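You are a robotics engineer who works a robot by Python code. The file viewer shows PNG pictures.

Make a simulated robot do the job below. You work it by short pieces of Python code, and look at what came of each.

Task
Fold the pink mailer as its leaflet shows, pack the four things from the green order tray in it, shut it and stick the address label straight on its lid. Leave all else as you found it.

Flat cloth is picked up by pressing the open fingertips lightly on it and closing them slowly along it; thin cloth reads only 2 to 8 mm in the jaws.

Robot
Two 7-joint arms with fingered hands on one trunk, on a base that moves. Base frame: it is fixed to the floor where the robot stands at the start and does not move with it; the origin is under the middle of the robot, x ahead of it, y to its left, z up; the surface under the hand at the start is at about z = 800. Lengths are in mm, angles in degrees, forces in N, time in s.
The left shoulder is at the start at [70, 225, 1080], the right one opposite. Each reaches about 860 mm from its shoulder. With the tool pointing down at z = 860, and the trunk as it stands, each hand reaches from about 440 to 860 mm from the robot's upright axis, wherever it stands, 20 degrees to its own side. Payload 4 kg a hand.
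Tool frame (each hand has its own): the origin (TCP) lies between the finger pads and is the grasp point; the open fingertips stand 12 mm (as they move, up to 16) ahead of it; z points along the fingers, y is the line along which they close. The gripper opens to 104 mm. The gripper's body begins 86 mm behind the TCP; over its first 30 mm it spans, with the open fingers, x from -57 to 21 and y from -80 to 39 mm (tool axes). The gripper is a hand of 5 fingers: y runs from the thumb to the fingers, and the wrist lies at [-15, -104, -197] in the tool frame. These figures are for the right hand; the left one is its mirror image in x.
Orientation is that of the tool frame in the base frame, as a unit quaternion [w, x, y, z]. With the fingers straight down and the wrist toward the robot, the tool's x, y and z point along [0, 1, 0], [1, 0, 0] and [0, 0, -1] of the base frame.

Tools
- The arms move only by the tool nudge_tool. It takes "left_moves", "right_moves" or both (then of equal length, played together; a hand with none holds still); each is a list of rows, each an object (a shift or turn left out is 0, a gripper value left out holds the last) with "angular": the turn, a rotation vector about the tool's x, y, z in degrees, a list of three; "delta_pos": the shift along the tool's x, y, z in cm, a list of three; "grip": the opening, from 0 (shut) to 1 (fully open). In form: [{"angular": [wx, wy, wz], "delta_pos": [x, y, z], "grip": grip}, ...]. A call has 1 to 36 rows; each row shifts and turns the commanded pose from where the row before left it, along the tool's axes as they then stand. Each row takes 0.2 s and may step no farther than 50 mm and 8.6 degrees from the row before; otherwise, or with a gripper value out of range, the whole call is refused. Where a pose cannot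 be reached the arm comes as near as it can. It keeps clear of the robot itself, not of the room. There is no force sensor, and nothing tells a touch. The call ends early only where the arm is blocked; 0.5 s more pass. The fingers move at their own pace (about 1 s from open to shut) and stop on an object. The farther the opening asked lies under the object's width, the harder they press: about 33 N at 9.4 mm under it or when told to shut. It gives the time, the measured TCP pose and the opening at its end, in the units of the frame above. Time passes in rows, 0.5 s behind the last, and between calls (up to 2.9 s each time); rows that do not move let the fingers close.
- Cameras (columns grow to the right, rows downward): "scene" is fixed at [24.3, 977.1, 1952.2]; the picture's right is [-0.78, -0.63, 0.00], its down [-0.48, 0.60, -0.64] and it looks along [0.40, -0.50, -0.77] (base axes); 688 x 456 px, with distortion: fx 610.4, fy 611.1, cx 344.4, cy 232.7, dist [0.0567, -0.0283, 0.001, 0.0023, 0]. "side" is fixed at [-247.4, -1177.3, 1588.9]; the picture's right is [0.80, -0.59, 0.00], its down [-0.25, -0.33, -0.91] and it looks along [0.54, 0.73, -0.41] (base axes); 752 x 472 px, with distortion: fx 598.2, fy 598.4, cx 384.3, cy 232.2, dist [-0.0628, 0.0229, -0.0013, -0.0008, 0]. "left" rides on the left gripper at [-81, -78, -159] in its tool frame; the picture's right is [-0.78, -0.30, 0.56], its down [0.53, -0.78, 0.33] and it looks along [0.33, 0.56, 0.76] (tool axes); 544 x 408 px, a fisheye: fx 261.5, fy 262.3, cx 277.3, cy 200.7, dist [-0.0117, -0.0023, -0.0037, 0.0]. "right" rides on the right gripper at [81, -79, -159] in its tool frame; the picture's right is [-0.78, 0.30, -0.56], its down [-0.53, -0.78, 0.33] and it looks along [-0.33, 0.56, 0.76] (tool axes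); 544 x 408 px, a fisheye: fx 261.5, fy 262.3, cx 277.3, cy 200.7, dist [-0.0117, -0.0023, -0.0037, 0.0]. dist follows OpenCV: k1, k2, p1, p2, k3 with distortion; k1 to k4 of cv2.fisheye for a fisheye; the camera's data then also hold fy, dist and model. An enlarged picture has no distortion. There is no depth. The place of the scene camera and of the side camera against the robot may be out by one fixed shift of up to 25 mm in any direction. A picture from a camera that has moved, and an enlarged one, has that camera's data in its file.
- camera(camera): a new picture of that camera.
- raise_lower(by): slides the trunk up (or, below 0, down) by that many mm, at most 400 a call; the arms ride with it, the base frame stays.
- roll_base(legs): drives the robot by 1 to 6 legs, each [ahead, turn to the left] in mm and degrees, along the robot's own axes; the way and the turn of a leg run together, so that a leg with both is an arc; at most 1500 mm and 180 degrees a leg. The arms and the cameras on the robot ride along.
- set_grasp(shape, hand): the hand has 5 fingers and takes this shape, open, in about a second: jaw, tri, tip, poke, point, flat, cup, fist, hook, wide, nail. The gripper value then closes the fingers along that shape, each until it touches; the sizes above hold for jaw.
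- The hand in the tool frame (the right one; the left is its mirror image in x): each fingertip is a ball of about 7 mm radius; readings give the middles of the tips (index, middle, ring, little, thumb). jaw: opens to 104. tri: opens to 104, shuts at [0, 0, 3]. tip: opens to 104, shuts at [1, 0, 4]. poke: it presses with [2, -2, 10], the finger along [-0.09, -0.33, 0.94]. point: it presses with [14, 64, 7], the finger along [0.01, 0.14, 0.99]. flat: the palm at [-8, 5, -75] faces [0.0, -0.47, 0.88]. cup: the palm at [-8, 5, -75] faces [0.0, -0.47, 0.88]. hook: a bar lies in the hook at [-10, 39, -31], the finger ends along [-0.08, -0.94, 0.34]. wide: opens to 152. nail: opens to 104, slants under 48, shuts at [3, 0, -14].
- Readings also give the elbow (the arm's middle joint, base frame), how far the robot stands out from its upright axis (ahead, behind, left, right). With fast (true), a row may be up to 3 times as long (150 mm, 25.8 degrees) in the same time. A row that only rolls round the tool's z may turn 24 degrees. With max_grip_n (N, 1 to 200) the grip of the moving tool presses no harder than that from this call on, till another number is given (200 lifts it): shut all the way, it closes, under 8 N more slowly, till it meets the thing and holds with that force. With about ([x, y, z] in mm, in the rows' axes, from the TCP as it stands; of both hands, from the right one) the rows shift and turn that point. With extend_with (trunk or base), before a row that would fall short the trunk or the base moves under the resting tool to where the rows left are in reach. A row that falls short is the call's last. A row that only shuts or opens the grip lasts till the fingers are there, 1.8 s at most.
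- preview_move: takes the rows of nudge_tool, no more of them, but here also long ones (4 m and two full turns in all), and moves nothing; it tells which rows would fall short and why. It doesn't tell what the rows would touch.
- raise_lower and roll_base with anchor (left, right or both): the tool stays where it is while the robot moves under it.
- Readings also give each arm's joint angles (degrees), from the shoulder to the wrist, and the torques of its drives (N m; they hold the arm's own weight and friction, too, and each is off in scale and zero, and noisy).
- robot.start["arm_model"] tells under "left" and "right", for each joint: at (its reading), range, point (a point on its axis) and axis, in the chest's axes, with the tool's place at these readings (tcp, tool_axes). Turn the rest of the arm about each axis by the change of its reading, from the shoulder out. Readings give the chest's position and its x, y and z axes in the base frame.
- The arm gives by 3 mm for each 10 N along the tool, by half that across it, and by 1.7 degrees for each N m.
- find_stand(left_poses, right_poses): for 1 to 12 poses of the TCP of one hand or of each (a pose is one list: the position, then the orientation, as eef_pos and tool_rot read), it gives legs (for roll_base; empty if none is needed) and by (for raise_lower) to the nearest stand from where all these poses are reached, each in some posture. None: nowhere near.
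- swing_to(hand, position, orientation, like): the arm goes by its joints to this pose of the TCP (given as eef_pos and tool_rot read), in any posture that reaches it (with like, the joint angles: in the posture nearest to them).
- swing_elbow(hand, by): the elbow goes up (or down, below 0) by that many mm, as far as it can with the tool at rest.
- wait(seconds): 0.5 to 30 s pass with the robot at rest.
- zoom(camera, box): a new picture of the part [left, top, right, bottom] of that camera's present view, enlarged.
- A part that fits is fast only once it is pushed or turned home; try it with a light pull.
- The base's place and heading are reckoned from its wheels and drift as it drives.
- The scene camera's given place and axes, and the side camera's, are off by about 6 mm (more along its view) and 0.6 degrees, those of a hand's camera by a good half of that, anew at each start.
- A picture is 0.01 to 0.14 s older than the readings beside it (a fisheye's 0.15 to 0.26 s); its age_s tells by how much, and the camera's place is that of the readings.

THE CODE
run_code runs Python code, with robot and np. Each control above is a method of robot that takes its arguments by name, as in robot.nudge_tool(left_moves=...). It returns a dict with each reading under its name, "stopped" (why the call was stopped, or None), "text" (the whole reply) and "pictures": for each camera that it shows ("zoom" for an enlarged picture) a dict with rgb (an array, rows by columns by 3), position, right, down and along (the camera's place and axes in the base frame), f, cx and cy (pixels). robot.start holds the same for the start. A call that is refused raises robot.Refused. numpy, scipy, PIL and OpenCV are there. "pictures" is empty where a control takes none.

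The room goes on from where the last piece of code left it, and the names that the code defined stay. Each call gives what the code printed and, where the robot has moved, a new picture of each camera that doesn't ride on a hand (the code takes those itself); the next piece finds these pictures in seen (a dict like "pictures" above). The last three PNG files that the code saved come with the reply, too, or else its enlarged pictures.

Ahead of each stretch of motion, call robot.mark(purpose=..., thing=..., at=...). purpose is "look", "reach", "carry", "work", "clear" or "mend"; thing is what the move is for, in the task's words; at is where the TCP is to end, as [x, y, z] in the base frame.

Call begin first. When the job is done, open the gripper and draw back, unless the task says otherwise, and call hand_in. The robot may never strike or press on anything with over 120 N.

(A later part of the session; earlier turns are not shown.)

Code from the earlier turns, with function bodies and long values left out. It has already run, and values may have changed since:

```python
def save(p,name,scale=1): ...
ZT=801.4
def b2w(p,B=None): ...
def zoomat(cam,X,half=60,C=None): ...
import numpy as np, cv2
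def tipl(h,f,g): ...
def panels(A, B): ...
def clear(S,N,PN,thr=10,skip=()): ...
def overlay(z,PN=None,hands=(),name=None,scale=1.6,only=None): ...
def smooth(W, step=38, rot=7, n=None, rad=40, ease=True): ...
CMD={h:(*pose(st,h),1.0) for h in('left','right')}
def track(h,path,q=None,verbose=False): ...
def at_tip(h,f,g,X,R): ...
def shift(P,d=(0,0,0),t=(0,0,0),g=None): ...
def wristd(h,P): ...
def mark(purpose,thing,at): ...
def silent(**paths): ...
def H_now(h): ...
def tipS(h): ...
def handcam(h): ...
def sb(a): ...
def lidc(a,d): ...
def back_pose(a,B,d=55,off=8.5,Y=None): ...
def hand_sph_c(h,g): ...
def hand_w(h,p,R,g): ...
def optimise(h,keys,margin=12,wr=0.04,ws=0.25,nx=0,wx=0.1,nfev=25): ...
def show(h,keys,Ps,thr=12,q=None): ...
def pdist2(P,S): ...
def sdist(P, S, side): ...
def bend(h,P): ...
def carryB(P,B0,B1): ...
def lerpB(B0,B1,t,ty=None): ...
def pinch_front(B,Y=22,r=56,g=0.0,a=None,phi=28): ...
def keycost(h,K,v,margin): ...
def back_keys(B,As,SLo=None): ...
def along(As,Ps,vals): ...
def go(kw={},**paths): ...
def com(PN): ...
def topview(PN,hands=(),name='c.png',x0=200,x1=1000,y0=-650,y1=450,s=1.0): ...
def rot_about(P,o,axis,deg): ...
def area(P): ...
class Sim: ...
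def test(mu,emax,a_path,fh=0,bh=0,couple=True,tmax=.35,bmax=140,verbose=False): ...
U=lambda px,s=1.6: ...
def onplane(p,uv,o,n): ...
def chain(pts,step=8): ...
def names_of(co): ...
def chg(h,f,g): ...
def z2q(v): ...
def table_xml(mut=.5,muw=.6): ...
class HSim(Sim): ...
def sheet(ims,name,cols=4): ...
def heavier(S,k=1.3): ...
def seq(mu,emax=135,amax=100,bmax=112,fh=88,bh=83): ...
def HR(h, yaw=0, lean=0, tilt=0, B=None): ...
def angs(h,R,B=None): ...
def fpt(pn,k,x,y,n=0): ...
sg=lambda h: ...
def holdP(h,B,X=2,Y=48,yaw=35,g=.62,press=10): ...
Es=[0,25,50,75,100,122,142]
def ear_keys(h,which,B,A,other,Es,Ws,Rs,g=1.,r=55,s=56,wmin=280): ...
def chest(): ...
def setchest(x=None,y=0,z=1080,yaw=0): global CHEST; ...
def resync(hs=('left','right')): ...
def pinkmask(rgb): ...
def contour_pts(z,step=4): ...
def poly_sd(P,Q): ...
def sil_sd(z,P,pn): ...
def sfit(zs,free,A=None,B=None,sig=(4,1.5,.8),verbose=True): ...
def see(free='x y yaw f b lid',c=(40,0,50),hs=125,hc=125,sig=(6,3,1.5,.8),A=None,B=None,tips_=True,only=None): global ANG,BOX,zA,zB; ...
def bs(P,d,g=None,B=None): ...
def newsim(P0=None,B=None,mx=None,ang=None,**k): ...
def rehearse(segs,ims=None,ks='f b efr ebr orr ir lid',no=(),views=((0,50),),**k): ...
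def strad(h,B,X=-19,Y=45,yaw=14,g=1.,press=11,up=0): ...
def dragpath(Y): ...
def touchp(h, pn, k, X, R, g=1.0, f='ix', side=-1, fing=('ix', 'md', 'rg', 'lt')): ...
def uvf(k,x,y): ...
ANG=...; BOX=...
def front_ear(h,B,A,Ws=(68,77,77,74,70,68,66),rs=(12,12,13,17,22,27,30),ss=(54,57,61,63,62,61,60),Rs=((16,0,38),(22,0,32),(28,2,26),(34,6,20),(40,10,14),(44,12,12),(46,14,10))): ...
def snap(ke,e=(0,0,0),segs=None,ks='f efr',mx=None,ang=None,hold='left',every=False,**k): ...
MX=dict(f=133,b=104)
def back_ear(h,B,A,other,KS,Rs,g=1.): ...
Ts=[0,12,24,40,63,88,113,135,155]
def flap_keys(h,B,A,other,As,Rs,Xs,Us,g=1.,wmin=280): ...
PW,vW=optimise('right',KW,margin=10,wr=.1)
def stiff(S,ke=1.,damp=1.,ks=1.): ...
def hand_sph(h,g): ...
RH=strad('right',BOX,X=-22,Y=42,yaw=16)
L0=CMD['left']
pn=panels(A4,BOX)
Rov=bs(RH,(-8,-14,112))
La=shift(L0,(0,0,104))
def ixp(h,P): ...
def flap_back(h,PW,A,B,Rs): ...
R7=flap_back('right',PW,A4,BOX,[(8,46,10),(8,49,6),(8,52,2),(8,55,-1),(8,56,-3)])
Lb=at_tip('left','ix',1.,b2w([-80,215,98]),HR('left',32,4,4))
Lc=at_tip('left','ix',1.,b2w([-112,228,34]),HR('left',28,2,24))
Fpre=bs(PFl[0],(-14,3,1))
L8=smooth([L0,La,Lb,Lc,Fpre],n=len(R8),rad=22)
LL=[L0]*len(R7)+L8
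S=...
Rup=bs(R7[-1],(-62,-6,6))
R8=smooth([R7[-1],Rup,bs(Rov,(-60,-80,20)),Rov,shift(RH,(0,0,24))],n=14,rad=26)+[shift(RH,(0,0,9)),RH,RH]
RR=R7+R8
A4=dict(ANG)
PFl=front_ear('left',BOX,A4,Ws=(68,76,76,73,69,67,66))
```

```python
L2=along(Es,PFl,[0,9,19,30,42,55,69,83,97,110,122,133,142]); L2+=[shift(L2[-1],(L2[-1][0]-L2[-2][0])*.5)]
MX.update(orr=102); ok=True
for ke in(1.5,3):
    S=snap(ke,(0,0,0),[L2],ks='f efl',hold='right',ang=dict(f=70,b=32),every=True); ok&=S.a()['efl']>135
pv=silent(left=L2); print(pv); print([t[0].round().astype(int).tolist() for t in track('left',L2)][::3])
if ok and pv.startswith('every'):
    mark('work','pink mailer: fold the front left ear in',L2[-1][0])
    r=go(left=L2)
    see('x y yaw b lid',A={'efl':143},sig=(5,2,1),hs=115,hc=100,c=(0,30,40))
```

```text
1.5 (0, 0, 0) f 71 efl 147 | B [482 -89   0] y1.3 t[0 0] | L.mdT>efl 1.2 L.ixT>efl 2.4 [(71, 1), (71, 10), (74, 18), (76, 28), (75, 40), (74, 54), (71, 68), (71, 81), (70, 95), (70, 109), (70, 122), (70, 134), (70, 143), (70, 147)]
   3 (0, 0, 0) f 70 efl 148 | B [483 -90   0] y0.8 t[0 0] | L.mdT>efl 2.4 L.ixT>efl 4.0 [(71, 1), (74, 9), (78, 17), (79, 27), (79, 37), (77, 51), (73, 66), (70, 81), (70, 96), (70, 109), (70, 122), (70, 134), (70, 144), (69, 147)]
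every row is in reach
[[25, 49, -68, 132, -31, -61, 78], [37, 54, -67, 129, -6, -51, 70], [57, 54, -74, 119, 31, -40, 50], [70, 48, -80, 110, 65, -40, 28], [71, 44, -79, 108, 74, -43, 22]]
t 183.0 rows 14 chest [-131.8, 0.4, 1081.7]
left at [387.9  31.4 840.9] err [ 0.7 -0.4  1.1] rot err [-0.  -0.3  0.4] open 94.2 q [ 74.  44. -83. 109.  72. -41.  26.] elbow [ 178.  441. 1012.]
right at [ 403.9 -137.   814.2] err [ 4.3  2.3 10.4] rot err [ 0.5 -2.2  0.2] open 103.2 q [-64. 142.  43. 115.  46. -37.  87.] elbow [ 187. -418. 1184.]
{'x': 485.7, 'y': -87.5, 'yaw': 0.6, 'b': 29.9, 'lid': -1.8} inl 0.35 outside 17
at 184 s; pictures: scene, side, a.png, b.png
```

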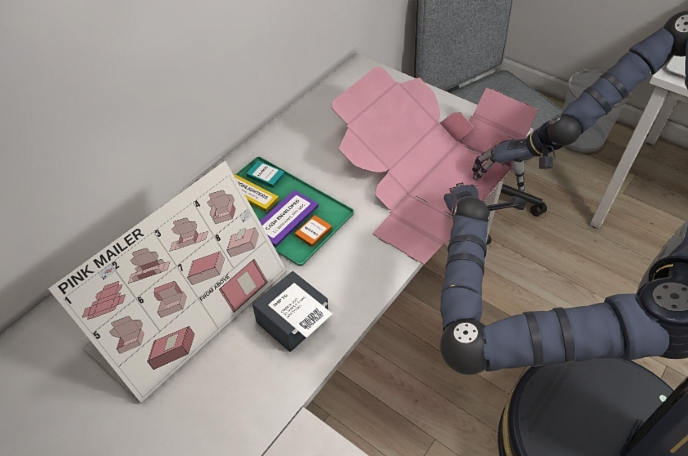

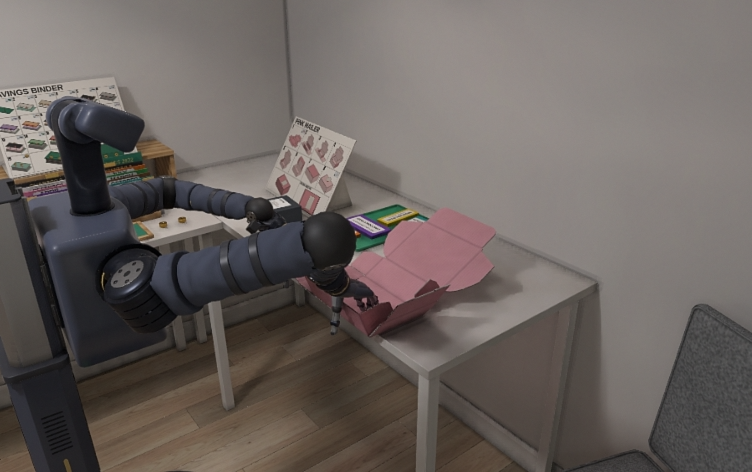

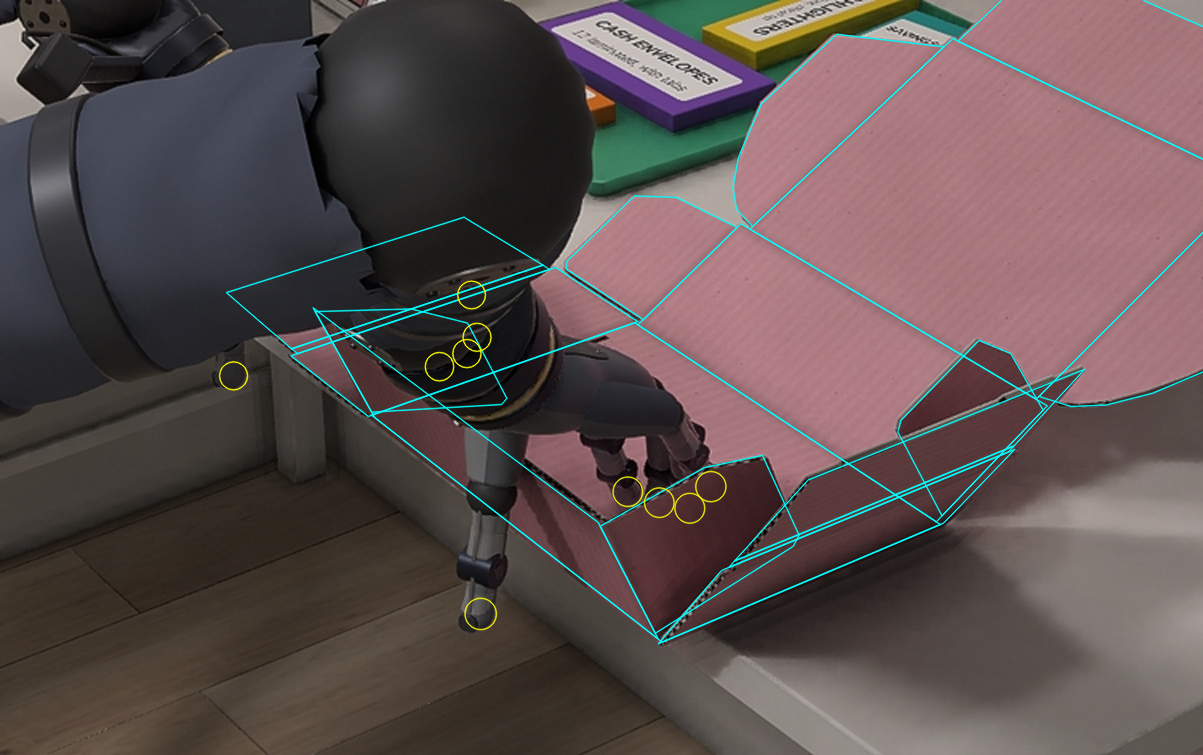

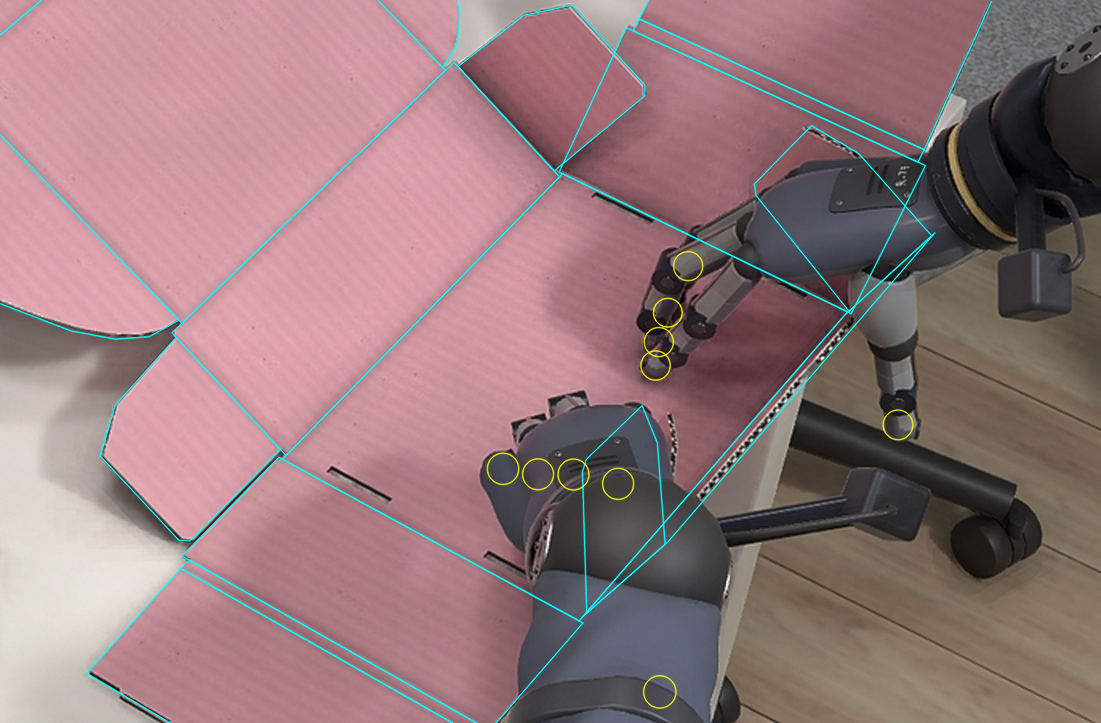

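```python
ANG.update(efl=152); MX.update(efl=152,b=96); A5={**ANG,'efl':84}; SR=H_now('right')
KS=[(0,30.5,62,68),(5,42,45,67),(12,51,35,66),(27,54,30,64),(50,50,29,62),(75,43,29,61),(100,35,30,60),(122,29,31,59),(142,25,32,58)]
RsB=[(-22,42,-42),(-16,42,-38),(-12,42,-33),(-6,42,-28),(0,43,-22),(4,43,-18),(9,41,-14),(15,38,-8),(22,32,-2)]
KB,PBl=back_ear('left',BOX,A5,SR,KS,RsB); show('left',KB,PBl); print([angs('left',P[1]).tolist() for P in PBl])
B0=bs(PBl[0],(14,0,0)); Bpre=bs(B0,(2,38,6))
Fb=along(Es,PFl,[130,110,90,70])
L3=Fb+smooth([Fb[-1],bs(Fb[-1],(10,36,24)),bs(Bpre,(-45,16,40)),Bpre,B0],step=42,rot=7.5,rad=24)
L4=along(Ts,PBl,[2,10,20,31,44,59,75,92,109,124,137,147,155])
print([clear(*hand_w('left',*P),panels(A5,BOX),12) for P in L3[3:]])
def traydist(S):
    # clearance of spheres to the tray with its things (a block 34 mm high)
    d=np.maximum(np.maximum(np.array([627,168,0])-S[:,:3],S[:,:3]-[969,394,ZT+34]),0); return int((np.linalg.norm(d,axis=1)-S[:,3]).min())
print([traydist(hand_w('left',*P)[0]) for P in L3+L4])
for ke in(1.5,2.6):
    for e in((0,0,0),(2,2,2),(-2,-2,-2)): snap(ke,e,[L3+L4],ks='b ebl efl',hold='right',ang=dict(f=70,efl=146,b=30))
print(silent(left=L3+L4)); print([t[0].round().astype(int).tolist() for t in track('left',L3+L4)][::4])
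```

```text
(0, 30.5) [586  84 867] 603 ['ebl:ixT -5', 'table:rgT 6'] 194(thT-o) [ 82  20 -75  47  90 -71  84] 
(5, 42) [560  97 873] 599 ['ebl:ix -5', 'ol:rgT 10', 'brl:rgT 11', 'il:ltT 10', 'table:rgT 7'] 205(thT-o) [ 77  24 -69  49  97 -73  69] 
(12, 51) [542  96 875] 599 ['ebl:ix -3', 'ol:rgT 11', 'brl:rgT 9', 'il:rgT 9', 'table:rgT 12'] 200(thT-o) [ 80  23 -71  49  96 -79  65] 
(27, 54) [517  96 873] 560 ['ebl:ix -0', 'brl:rgT 12', 'il:rgT 12'] 196(thT-o) [ 76  31 -70  65  93 -72  62] 
(50, 50) [499  89 878] 531 ['ebl:ixT 0'] 192(thT-o) [ 73  35 -68  75  91 -66  57] 
(75, 43) [494  72 884] 523 ['ebl:ixT 0'] 181(thT-o) [ 72  35 -67  78  90 -63  52] 
(100, 35) [502  53 885] 537 ['ebl:ixT 0'] 169(thT-o) [ 72  31 -65  73  91 -63  42] 
(122, 29) [516  39 876] 560 ['efl:thT 10', 'ebl:ixT 0'] 159(ixT-o) [ 72  26 -64  65  93 -63  25] 
(142, 25) [529  29 860] 572 ['efl:thT 10', 'ebl:mdT -1'] 153(ixT-o) [ 72  22 -63  61  90 -62  13] 
[[-38, 33, -45], [-19, 44, -48], [-18, 36, -46], [-8, 39, -36], [0, 42, -27], [6, 43, -22], [13, 42, -17], [22, 39, -11], [29, 32, -5]]
[[], [], [], [], [], [], [], [], [], [], [], [], [], [], [], [], [], [], ['ebl:mdT 8', 'table:rgT 8'], ['ebl:mdT 4', 'table:rgT 6']]
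[195, 178, 165, 164, 157, 142, 131, 120, 110, 101, 93, 86, 80, 74, 68, 62, 56, 51, 47, 29, 0, 6, 11, 14, 18, 29, 41, 56, 70, 80, 87, 88, 90, 93, 97, 100]
   1.5 (0, 0, 0) b 24 ebl 141 efl 77 | B [486 -88   0] y0.7 t[0 0] | L.ixT>efl 2.2 L.ix>ebl 7.0 L.ixT>ebl 2.1 L.mdT>ebl 2.1 
   1.5 (2, 2, 2) b 25 ebl 139 efl 77 | B [486 -88   0] y0.6 t[0 0] | L.ixT>efl 1.7 L.ix>ebl 3.0 L.ixT>ebl 1.5 L.mdT>ebl 1.8 
   1.5 (-2, -2, -2) b 23 ebl 143 efl 78 | B [486 -88   0] y0.8 t[0 0] | L.ixT>efl 3.8 L.ix>ebl 3.1 L.ixT>ebl 1.8 L.mdT>ebl 2.1 
   2.6 (0, 0, 0) b 26 ebl 140 efl 77 | B [486 -88   0] y0.7 t[0 0] | L.ixT>efl 3.1 L.ix>ebl 3.7 L.ixT>ebl 2.8 L.mdT>ebl 3.8 
   2.6 (2, 2, 2) b 27 ebl 139 efl 77 | B [486 -88   0] y0.6 t[0 0] | L.ixT>efl 2.6 L.ix>ebl 4.2 L.ixT>ebl 2.8 L.mdT>ebl 2.7 
   2.6 (-2, -2, -2) b 24 ebl 142 efl 78 | B [485 -88   0] y0.8 t[0 0] | L.ixT>efl 3.6 L.ix>ebl 5.6 L.ixT>ebl 2.8 L.mdT>ebl 3.8 
every row is in reach
[[73, 46, -82, 108, 71, -40, 25], [60, 56, -76, 119, 35, -38, 49], [67, 53, -72, 110, 55, -49, 56], [72, 45, -69, 95, 68, -62, 69], [77, 37, -68, 77, 79, -73, 80], [81, 20, -69, 42, 87, -75, 79], [76, 23, -65, 49, 92, -75, 72], [72, 34, -66, 74, 90, -68, 59], [72, 28, -63, 70, 91, -64, 34]]
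at 187 s; pictures: scene, side
```

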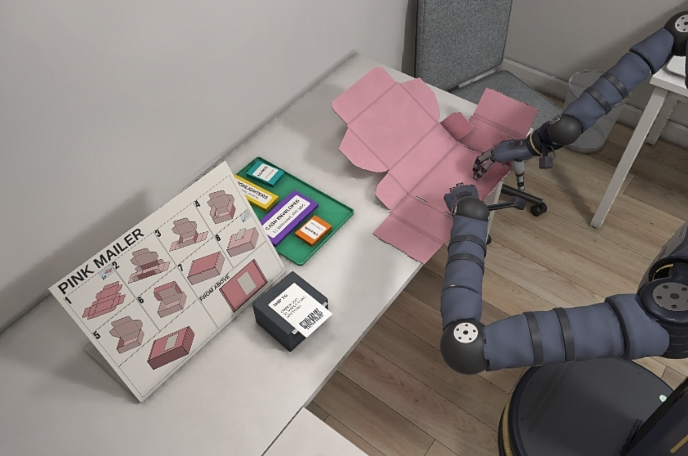

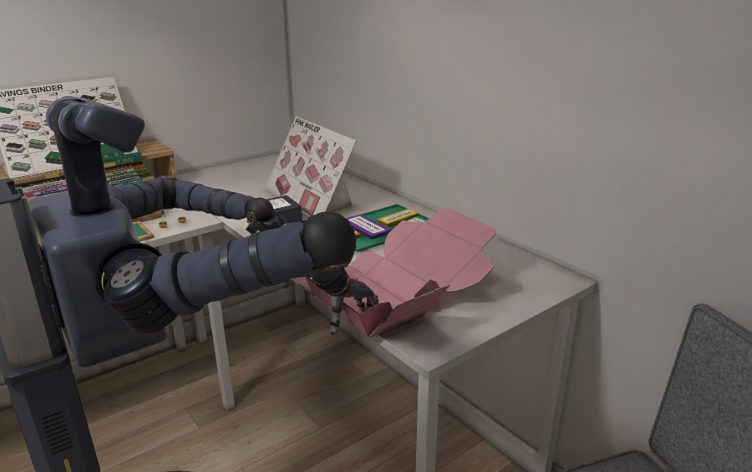

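```python
Bpre=bs(B0,(0,28,7))
L3=Fb+smooth([Fb[-1],bs(Fb[-1],(10,36,24)),bs(Bpre,(-45,14,44)),Bpre,B0],step=42,rot=7.5,rad=18)
print([clear(*hand_w('left',*P),panels(A5,BOX),12) for P in L3[3:]],min(traydist(hand_w('left',*P)[0]) for P in L3+L4))
pv=silent(left=L3+L4); print(pv)
if pv.startswith('every'):
    mark('reach','pink mailer: back left ear',B0[0]); r=go(left=L3)
    ANG.update(efl=84)
    za=zoomat('side',b2w([100,190,30]),50); zb=zoomat('scene',b2w([60,170,30]),70); pn=panels(ANG,BOX); overlay(za,pn,[tipS('left')],'a.png'); overlay(zb,pn,[tipS('left')],'b.png'); save(handcam('left'),'c.png',2)
```

```text
[[], [], [], [], [], [], [], [], [], [], [], [], [], [], [], [], [], [], ['ebl:mdT 7', 'table:rgT 9'], ['ebl:mdT 4', 'table:rgT 6']] 7
every row is in reach
t 194.0 rows 23 chest [-133.6, 0.8, 1078.4]
left at [600.5  84.1 867.7] err [0.7 0.  0.2] rot err [-0.  -0.3  0. ] open 95.9 q [ 81.  15. -67.  38.  84. -74.  80.] elbow [ 257.  293. 1033.]
right at [ 403.8 -136.8  814.5] err [ 4.2  2.5 10.7] rot err [ 0.4 -2.3  0.1] open 97.7 q [-64. 142.  43. 116.  47. -37.  87.] elbow [ 187. -418. 1183.]
at 197 s; pictures: scene, side, a.png, b.png, c.png
```

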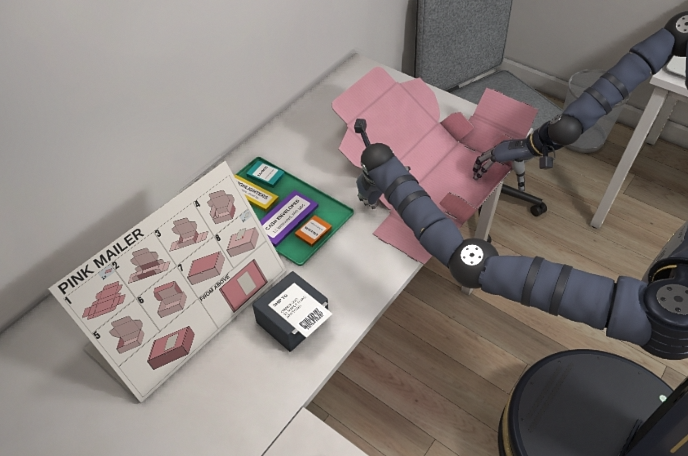

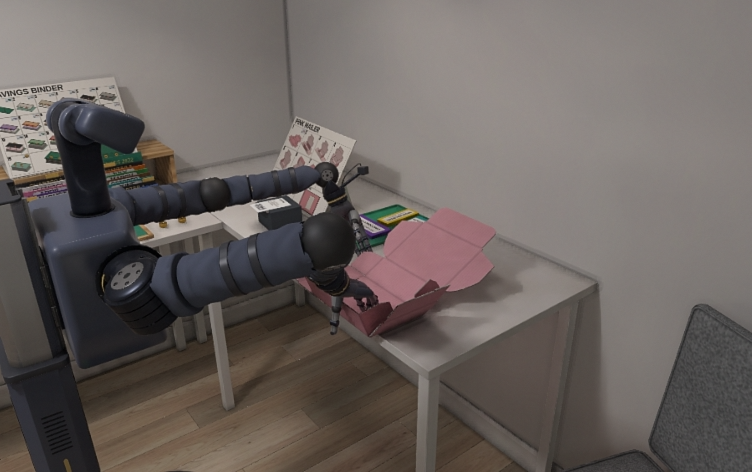

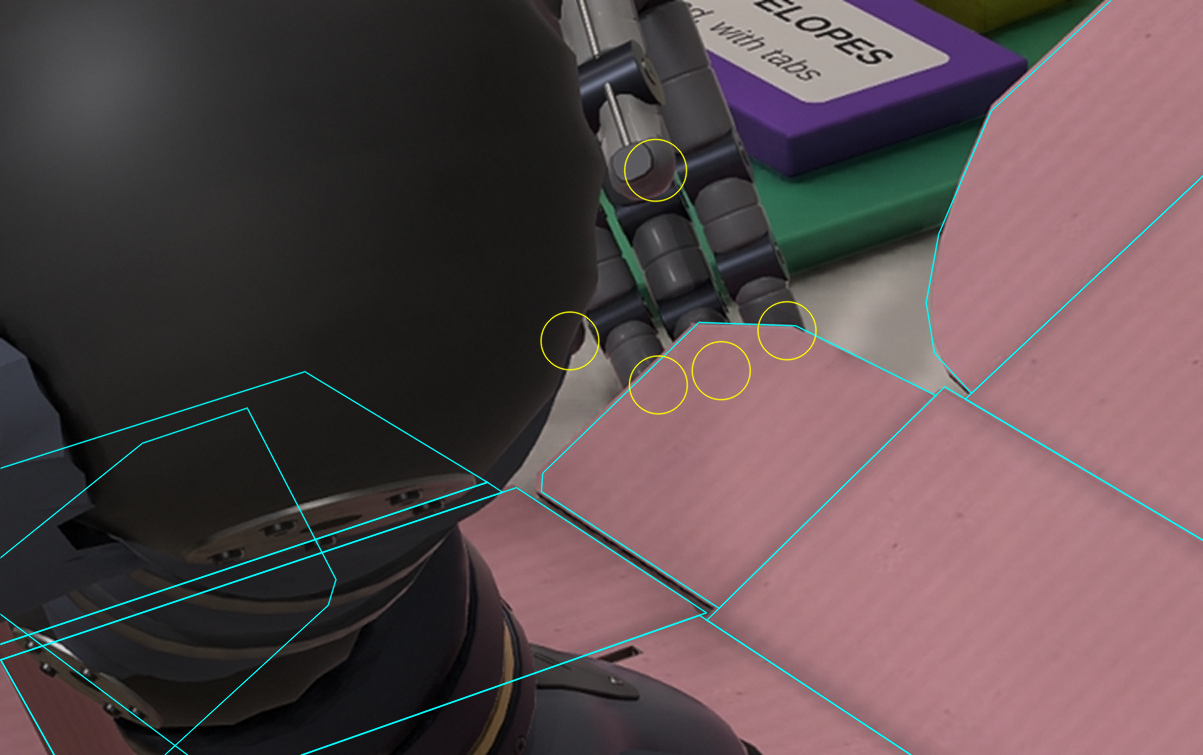

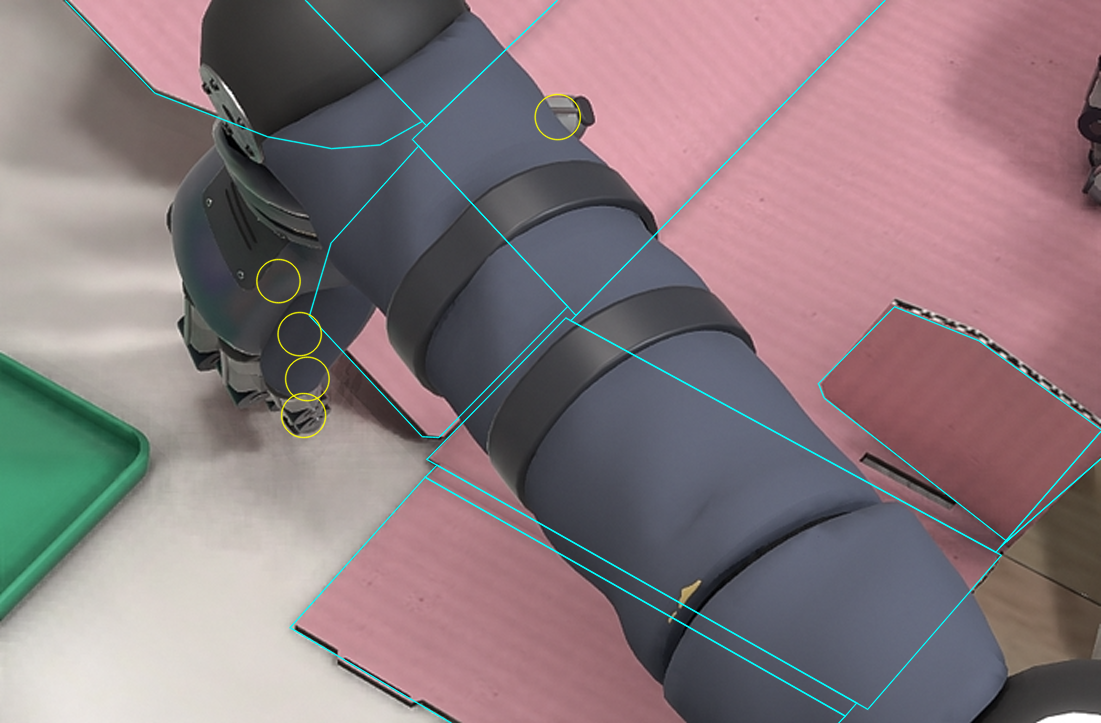

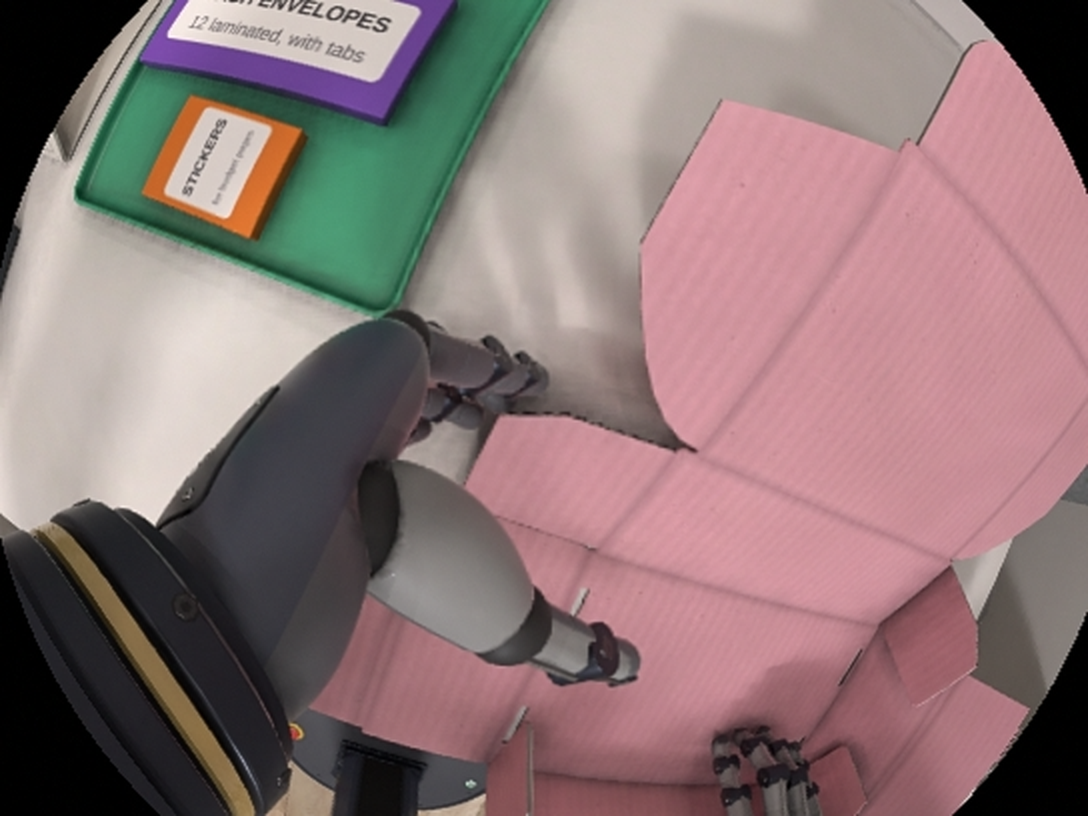

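```python
leftD=handcam('left')
L4x=L4+[shift(L4[-1],(L4[-1][0]-L4[-2][0])*.5)]
mark('work','pink mailer: fold the back left ear in',L4x[-1][0]); r=go(left=L4x)
see('x y yaw b lid',A={'ebl':145,'b':26},sig=(8,4,2,1),hs=115,hc=100,c=(40,30,40)); save(handcam('left'),'c.png',2)
```

```text
t 203.0 rows 16 chest [-133.7, 0.6, 1078.6]
left at [532.1  26.8 857.3] err [0.2 0.  0.6] rot err [ 0.1 -0.1  0.3] open 96.5 q [ 71.  21. -62.  60.  89. -63.  13.] elbow [240. 324. 984.]
right at [ 403.5 -136.9  814.2] err [ 3.9  2.4 10.4] rot err [ 0.4 -2.1  0.1] open 96.6 q [-64. 142.  43. 116.  47. -37.  87.] elbow [ 187. -416. 1185.]
{'x': 484.7, 'y': -87.5, 'yaw': 0.8, 'b': 25.6, 'lid': -1.3} inl 0.34 outside 45
at 206 s; pictures: scene, side, a.png, b.png, c.png
```

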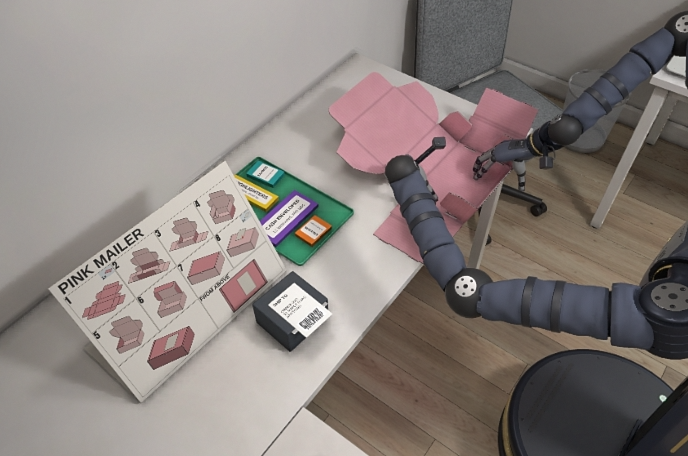

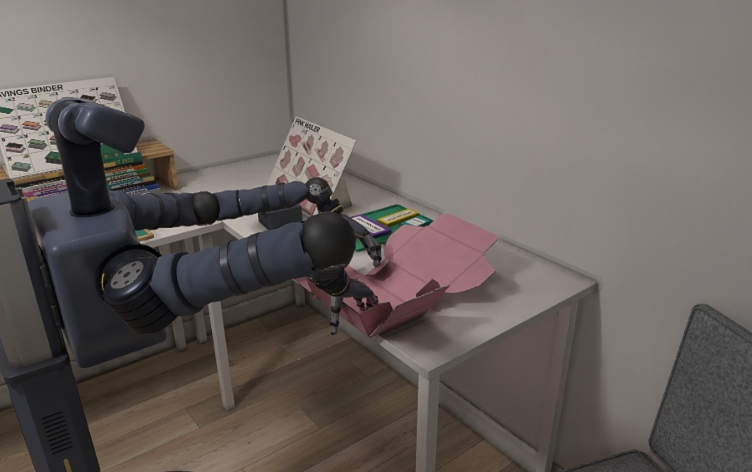

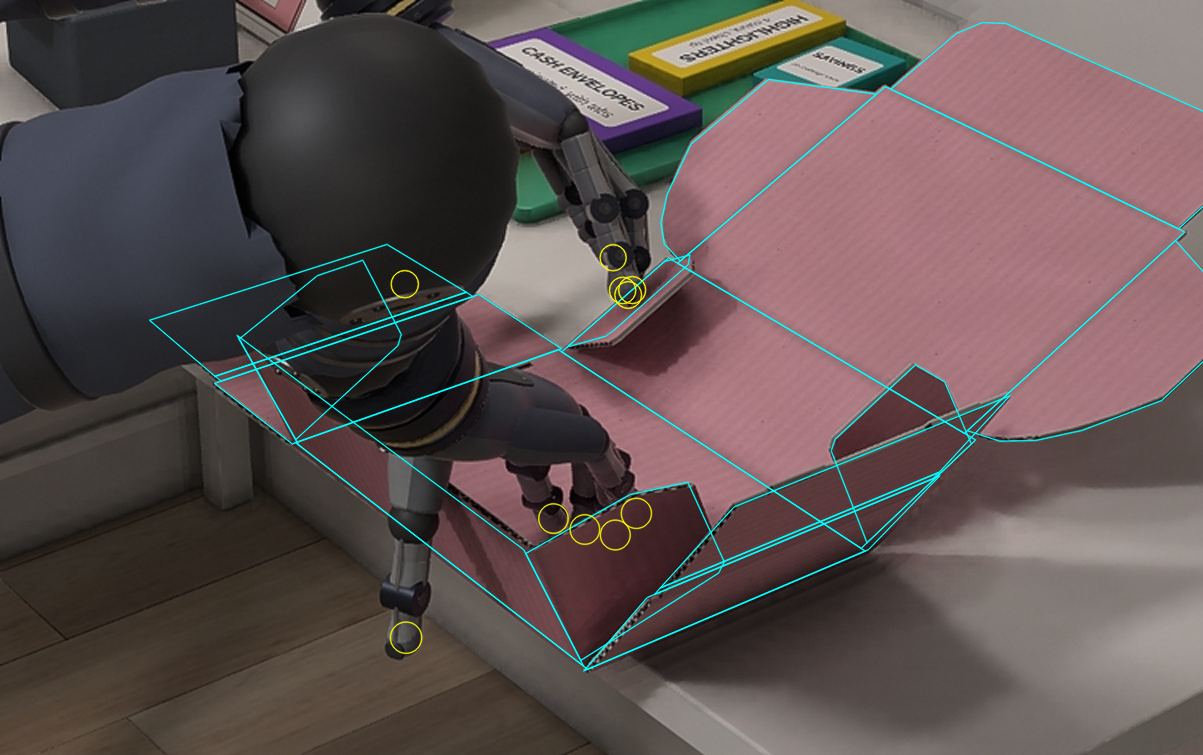

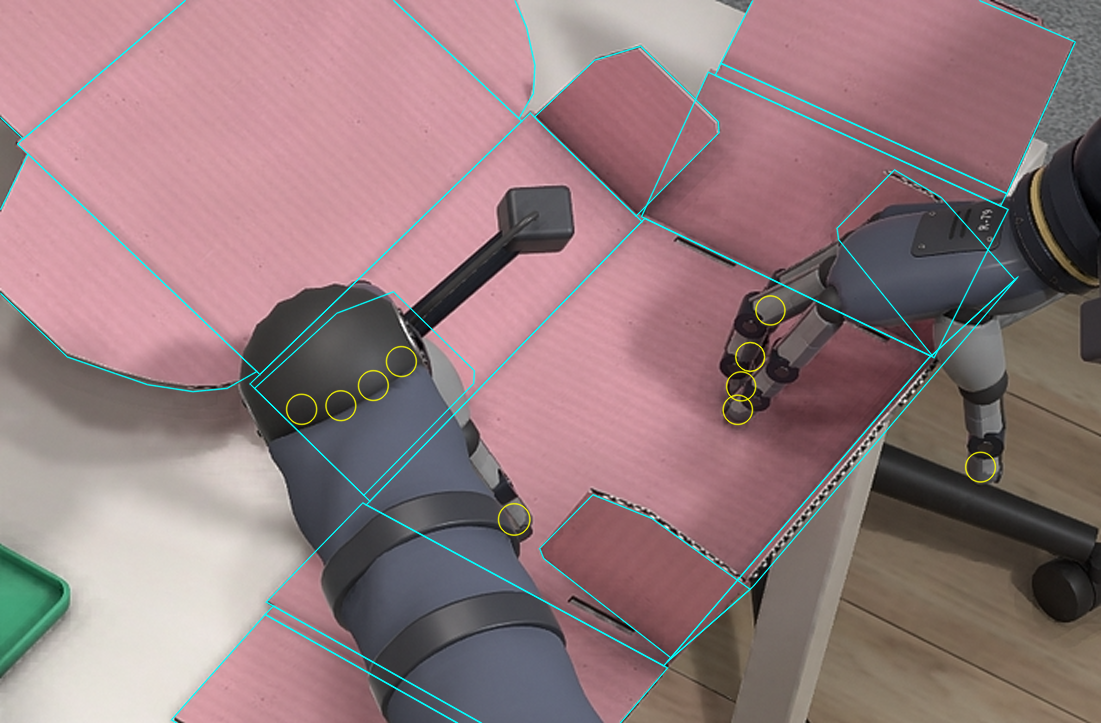

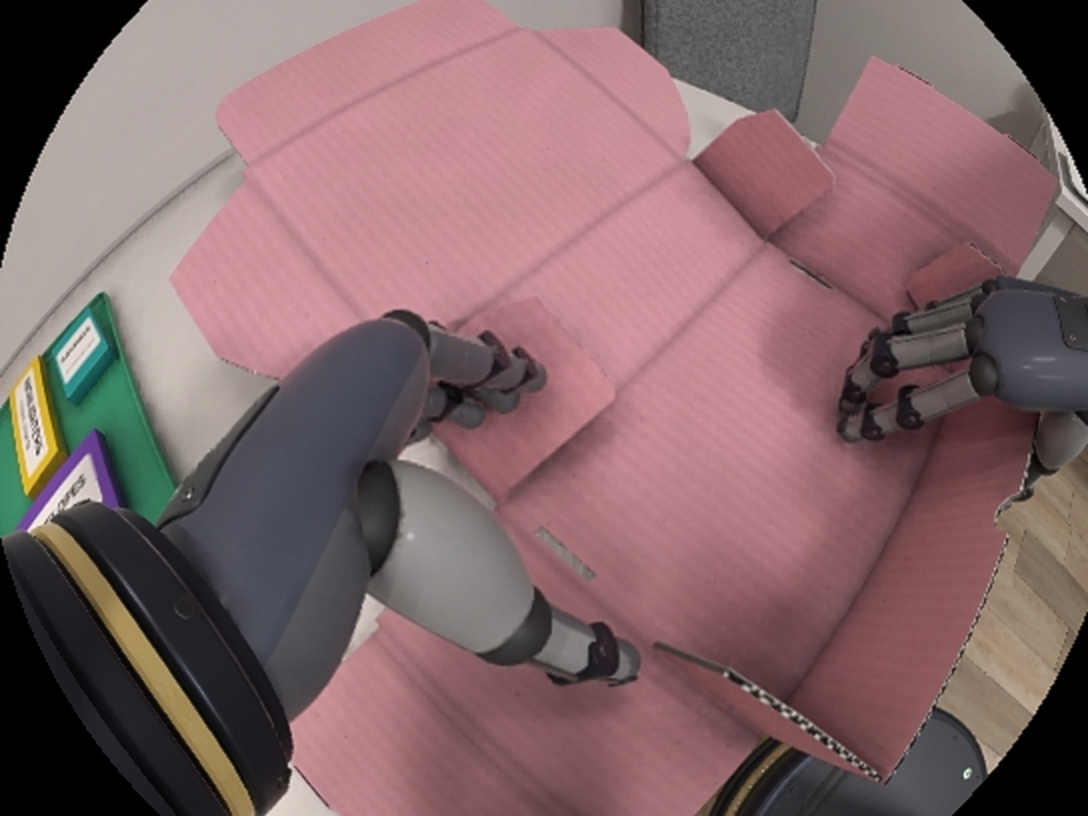

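```python
ANG.update(ebl=152); MX.update(ebl=152,b=90); A6={**ANG,'ebl':84}; SR=H_now('right')
def flap_keys2(h,B,A,other,As,Rs,Xs,Us,g=1.,wmin=290):
    keys=[]; ko='ol' if h=='left' else 'orr'; ki='i'+h[0]
    for a,R,x,u in zip(As,Rs,Xs,Us):
        e=float(np.interp(a,[0,80,90,100],[84,84,90,110]))
        pn=panels({**A,ko:a,ki:0 if u<80 else min(a*.3,9),'ef'+h[0]:e,'eb'+h[0]:min(e,100)},B)
        keys.append(dict(name=a,f='ix',ok=['ix','md','rg','lt'],g=g,R=HR(h,*R,B=B),X=fpt(pn,ki if u>82 else 'o'+h[0],x,sg(h)*(125.5+u),-8.6),pn=pn,touch=(ki,'o'+h[0],'br'+h[0]),other=other,wmin=wmin,mt=3))
    return keys
Awl=[0,12,26,44,63,82,99]
KW=flap_keys2('left',BOX,A6,SR,Awl,[(-38,88,0),(-36,86,0),(-28,80,0),(-17,70,2),(-5,60,4),(5,52,6),(14,45,8)],[-74,-74,-69,-60,-52,-46,-42],[70,72,88,112,128,134,134])
PWl,vW=optimise('left',KW,margin=10,wr=.15); show('left',KW,PWl,q=[10,10,-20,115,10,-60,40]); print([angs('left',P[1]).tolist() for P in PWl])
Bb=along(Ts,PBl,[140,120,98,78])
W0=bs(PWl[0],(0,0,-6)); Wpre=bs(W0,(-26,10,-2))
L5=Bb+smooth([Bb[-1],bs(Bb[-1],(-8,62,24)),bs(Wpre,(14,60,84)),bs(Wpre,(-6,16,22)),Wpre,W0],step=42,rot=7.5,rad=20)
L6=along(Awl,PWl,[3,12,22,33,45,57,69,80,89,96,99])
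print(len(L5),[(int(wristd('left',P)),clear(*hand_w('left',*P),panels(A6,BOX),16)) for P in L5[3:]])
for e in((0,0,0),(2,2,3),(-3,-2,-2)): snap(2,e,[L5,L6],ks='ol il b f ebl efl',hold='right',ang=dict(f=70,b=24,ebl=145))
print(silent(left=L5+L6)); print([t[0].round().astype(int).tolist() for t in track('left',L5+L6)][::3])
```

```text
0 [360  73 790] 370 ['ol:ixT -1', 'brl:ixT -1', 'il:ix 2', 'table:mdT 4'] 177(thT-o) [-19  -2 -11 117  20 -13  64] 
12 [359  77 806] 351 ['ol:ixT -0', 'brl:ixT -0', 'il:ixT 2', 'table:mdT 4'] 182(thT-o) [-18   0 -10 121  17 -19  69] 
26 [360  96 833] 321 ['ol:ixT 5', 'brl:ixT 1', 'il:ixT 0', 'table:rgT 3'] 181(thT-o) [-12  13  -9 127  23 -35  74] 
44 [365 108 874] 309 ['il:ixT 0'] 176(thT-o) [  0  29 -10 130  37 -46  73] 
63 [372  97 910] 321 ['il:ixT 0'] 162(thT-o) [ 17  38 -16 127  51 -55  67] 
82 [380  67 928] 343 ['il:ixT 0'] 140(thT-o) [ 30  37 -24 122  57 -61  60] 
99 [387  36 926] 368 ['il:ixT 0'] 124(thT-o) [ 39  34 -32 117  60 -63  51] 
[[-38, 87, -1], [-36, 85, -2], [-29, 79, -3], [-18, 69, 1], [-6, 60, 3], [5, 52, 6], [14, 45, 8]]
20 [(526, []), (524, []), (517, []), (483, []), (449, []), (418, []), (388, []), (361, []), (338, []), (320, []), (307, []), (300, []), (302, []), (321, ['il:mdT 15']), (347, ['ol:ixT 14', 'brl:ixT 16', 'il:ixT 15']), (368, ['ol:ixT 7', 'brl:ixT 9', 'il:ixT 11', 'table:ixT 15']), (375, ['ol:ix 4', 'brl:ixT 5', 'il:ix 6', 'table:ixT 4'])]
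   2 (0, 0, 0) ol 0 il -0 b 31 f 69 ebl 77 efl 77 | B [485 -88   0] y0.8 t[0 0] | L.mdT>ebl 2.4 L.ixT>ebl 1.5 
   2 (0, 0, 0) ol 92 il 12 b 30 f 69 ebl 95 efl 96 | B [485 -88   0] y0.8 t[0 0] | L.ix>ol 1.6 L.ix>brl 2.0 L.ix>il 2.4 L.ixT>brl 1.7 L.ixT>il 2.4 
   2 (2, 2, 3) ol 0 il -0 b 31 f 69 ebl 77 efl 77 | B [485 -88   0] y0.8 t[0 0] | L.mdT>ebl 2.3 L.ixT>ebl 1.5 
   2 (2, 2, 3) ol 92 il 11 b 30 f 69 ebl 93 efl 94 | B [485 -88   0] y0.8 t[0 0] | L.ix>ol 1.2 L.ix>brl 2.1 L.ix>il 2.1 L.ixT>brl 0.9 L.ixT>il 2.2 
   2 (-3, -2, -2) ol 0 il -0 b 31 f 69 ebl 77 efl 77 | B [485 -88   0] y0.7 t[0 0] | L.mdT>ebl 2.4 L.ixT>ebl 1.5 
   2 (-3, -2, -2) ol 93 il 13 b 30 f 69 ebl 95 efl 97 | B [485 -88   0] y0.7 t[0 0] | L.ix>ol 1.6 L.ixT>ol 2.0 L.ixT>brl 1.9 L.ixT>il 2.4 
every row is in reach
[[71, 24, -61, 64, 90, -65, 22], [70, 34, -62, 77, 88, -67, 54], [65, 47, -58, 89, 89, -62, 57], [50, 61, -56, 113, 66, -37, 87], [14, 57, -33, 127, 15, -32, 125], [-17, 24, -13, 131, -13, -23, 120], [-19, 7, -16, 117, -19, -11, 110], [-15, 11, -18, 121, -13, -19, 107], [10, 49, -27, 130, 25, -35, 101], [45, 53, -46, 123, 58, -43, 74], [53, 46, -52, 117, 64, -48, 61]]
at 209 s; pictures: scene, side
```

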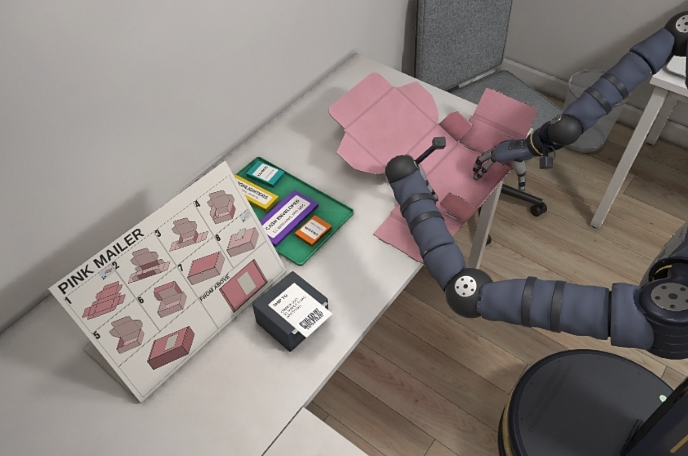

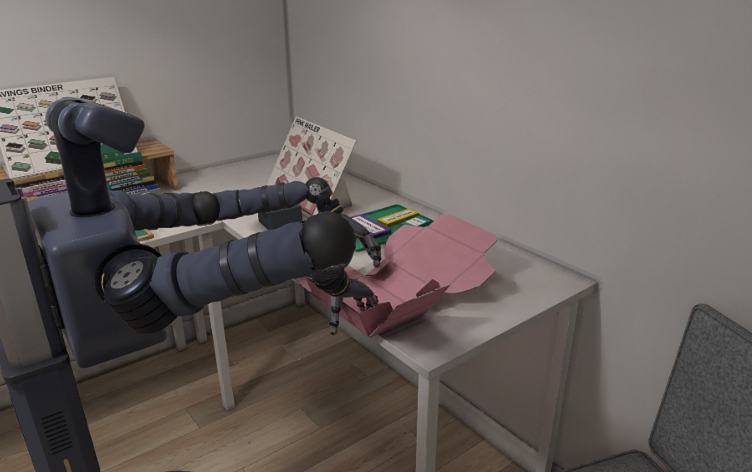

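```python
KW=flap_keys2('left',BOX,A6,SR,Awl,[(-40,78,-8),(-38,77,-7),(-30,73,-5),(-18,67,-1),(-5,59,3),(5,52,6),(14,45,8)],[-75,-75,-69,-60,-52,-46,-42],[70,72,88,112,128,134,134])
PWl,vW=optimise('left',KW,margin=10,wr=.3); print([angs('left',P[1]).tolist() for P in PWl])
W0=bs(PWl[0],(0,0,-8)); Wpre=bs(W0,(-26,10,-2))
L5=Bb+smooth([Bb[-1],bs(Bb[-1],(-8,62,24)),bs(Wpre,(14,60,84)),bs(Wpre,(-8,16,22)),Wpre,W0],step=42,rot=7.5,rad=20)
L6=along(Awl,PWl,[3,12,22,33,45,57,69,80,89,96,99])
print([(clear(*hand_w('left',*P),panels(A6,BOX),16)) for P in L5[-6:]])
snap(2,(0,0,0),[L5,L6],ks='ol il b f ebl efl',hold='right',ang=dict(f=70,b=24,ebl=145))
pv=silent(left=L5+L6); print(pv); T=[t[0].round().astype(int).tolist() for t in track('left',L5+L6)]; print(T[::3])
if pv.startswith('every') and max(q[5] for q in T)<-15:
    mark('reach','pink mailer: left side wall',W0[0]); r=go(left=L5); ANG.update(ebl=84)
    zb=zoomat('scene',b2w([0,170,20]),65); za=zoomat('side',b2w([-60,190,0]),45); pn=panels(ANG,BOX); overlay(za,pn,[tipS('left')],'a.png'); overlay(zb,pn,[tipS('left')],'b.png')
```

```text
[[-40, 80, -7], [-38, 78, -7], [-30, 73, -5], [-18, 67, -1], [-5, 59, 3], [5, 52, 6], [14, 45, 8]]
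[[], [], [], ['ol:ixT 16'], ['ol:ixT 9', 'brl:ixT 11', 'il:ixT 12', 'table:ixT 15'], ['ol:ix 4', 'brl:ixT 6', 'il:ix 7', 'table:ixT 5']]
   2 (0, 0, 0) ol 0 il -0 b 31 f 69 ebl 77 efl 77 | B [485 -88   0] y0.8 t[0 0] | L.mdT>ebl 2.4 L.ixT>ebl 1.5 
   2 (0, 0, 0) ol 92 il 12 b 30 f 69 ebl 95 efl 96 | B [485 -88   0] y0.8 t[0 0] | L.ix>ol 1.4 L.ix>brl 1.6 L.ix>il 2.1 L.ixT>il 2.0 
every row is in reach
[[71, 24, -61, 64, 90, -65, 22], [70, 34, -62, 77, 88, -67, 54], [66, 47, -58, 89, 89, -63, 58], [53, 60, -57, 113, 66, -42, 90], [24, 60, -40, 130, 20, -40, 130], [-11, 32, -20, 136, -13, -42, 128], [-15, 13, -22, 123, -21, -30, 118], [-11, 15, -22, 127, -12, -37, 110], [10, 47, -25, 130, 29, -40, 98], [41, 51, -42, 123, 59, -45, 71], [50, 45, -48, 117, 64, -50, 59]]
t 216.1 rows 23 chest [-133.8, 0.4, 1078.2]
left at [359.6  71.7 789. ] err [-0.4 -0.7  0.5] rot err [-0.  -0.1  0.3] open 94.8 q [ -3.  29. -38. 122. -37. -40. 148.] elbow [-62. 372. 783.]
right at [ 403.6 -137.2  814.1] err [ 4.   2.1 10.3] rot err [ 0.5 -2.2  0.1] open 96.4 q [-64. 142.  43. 116.  47. -37.  87.] elbow [ 185. -416. 1184.]
at 217 s; pictures: scene, side, a.png, b.png
```

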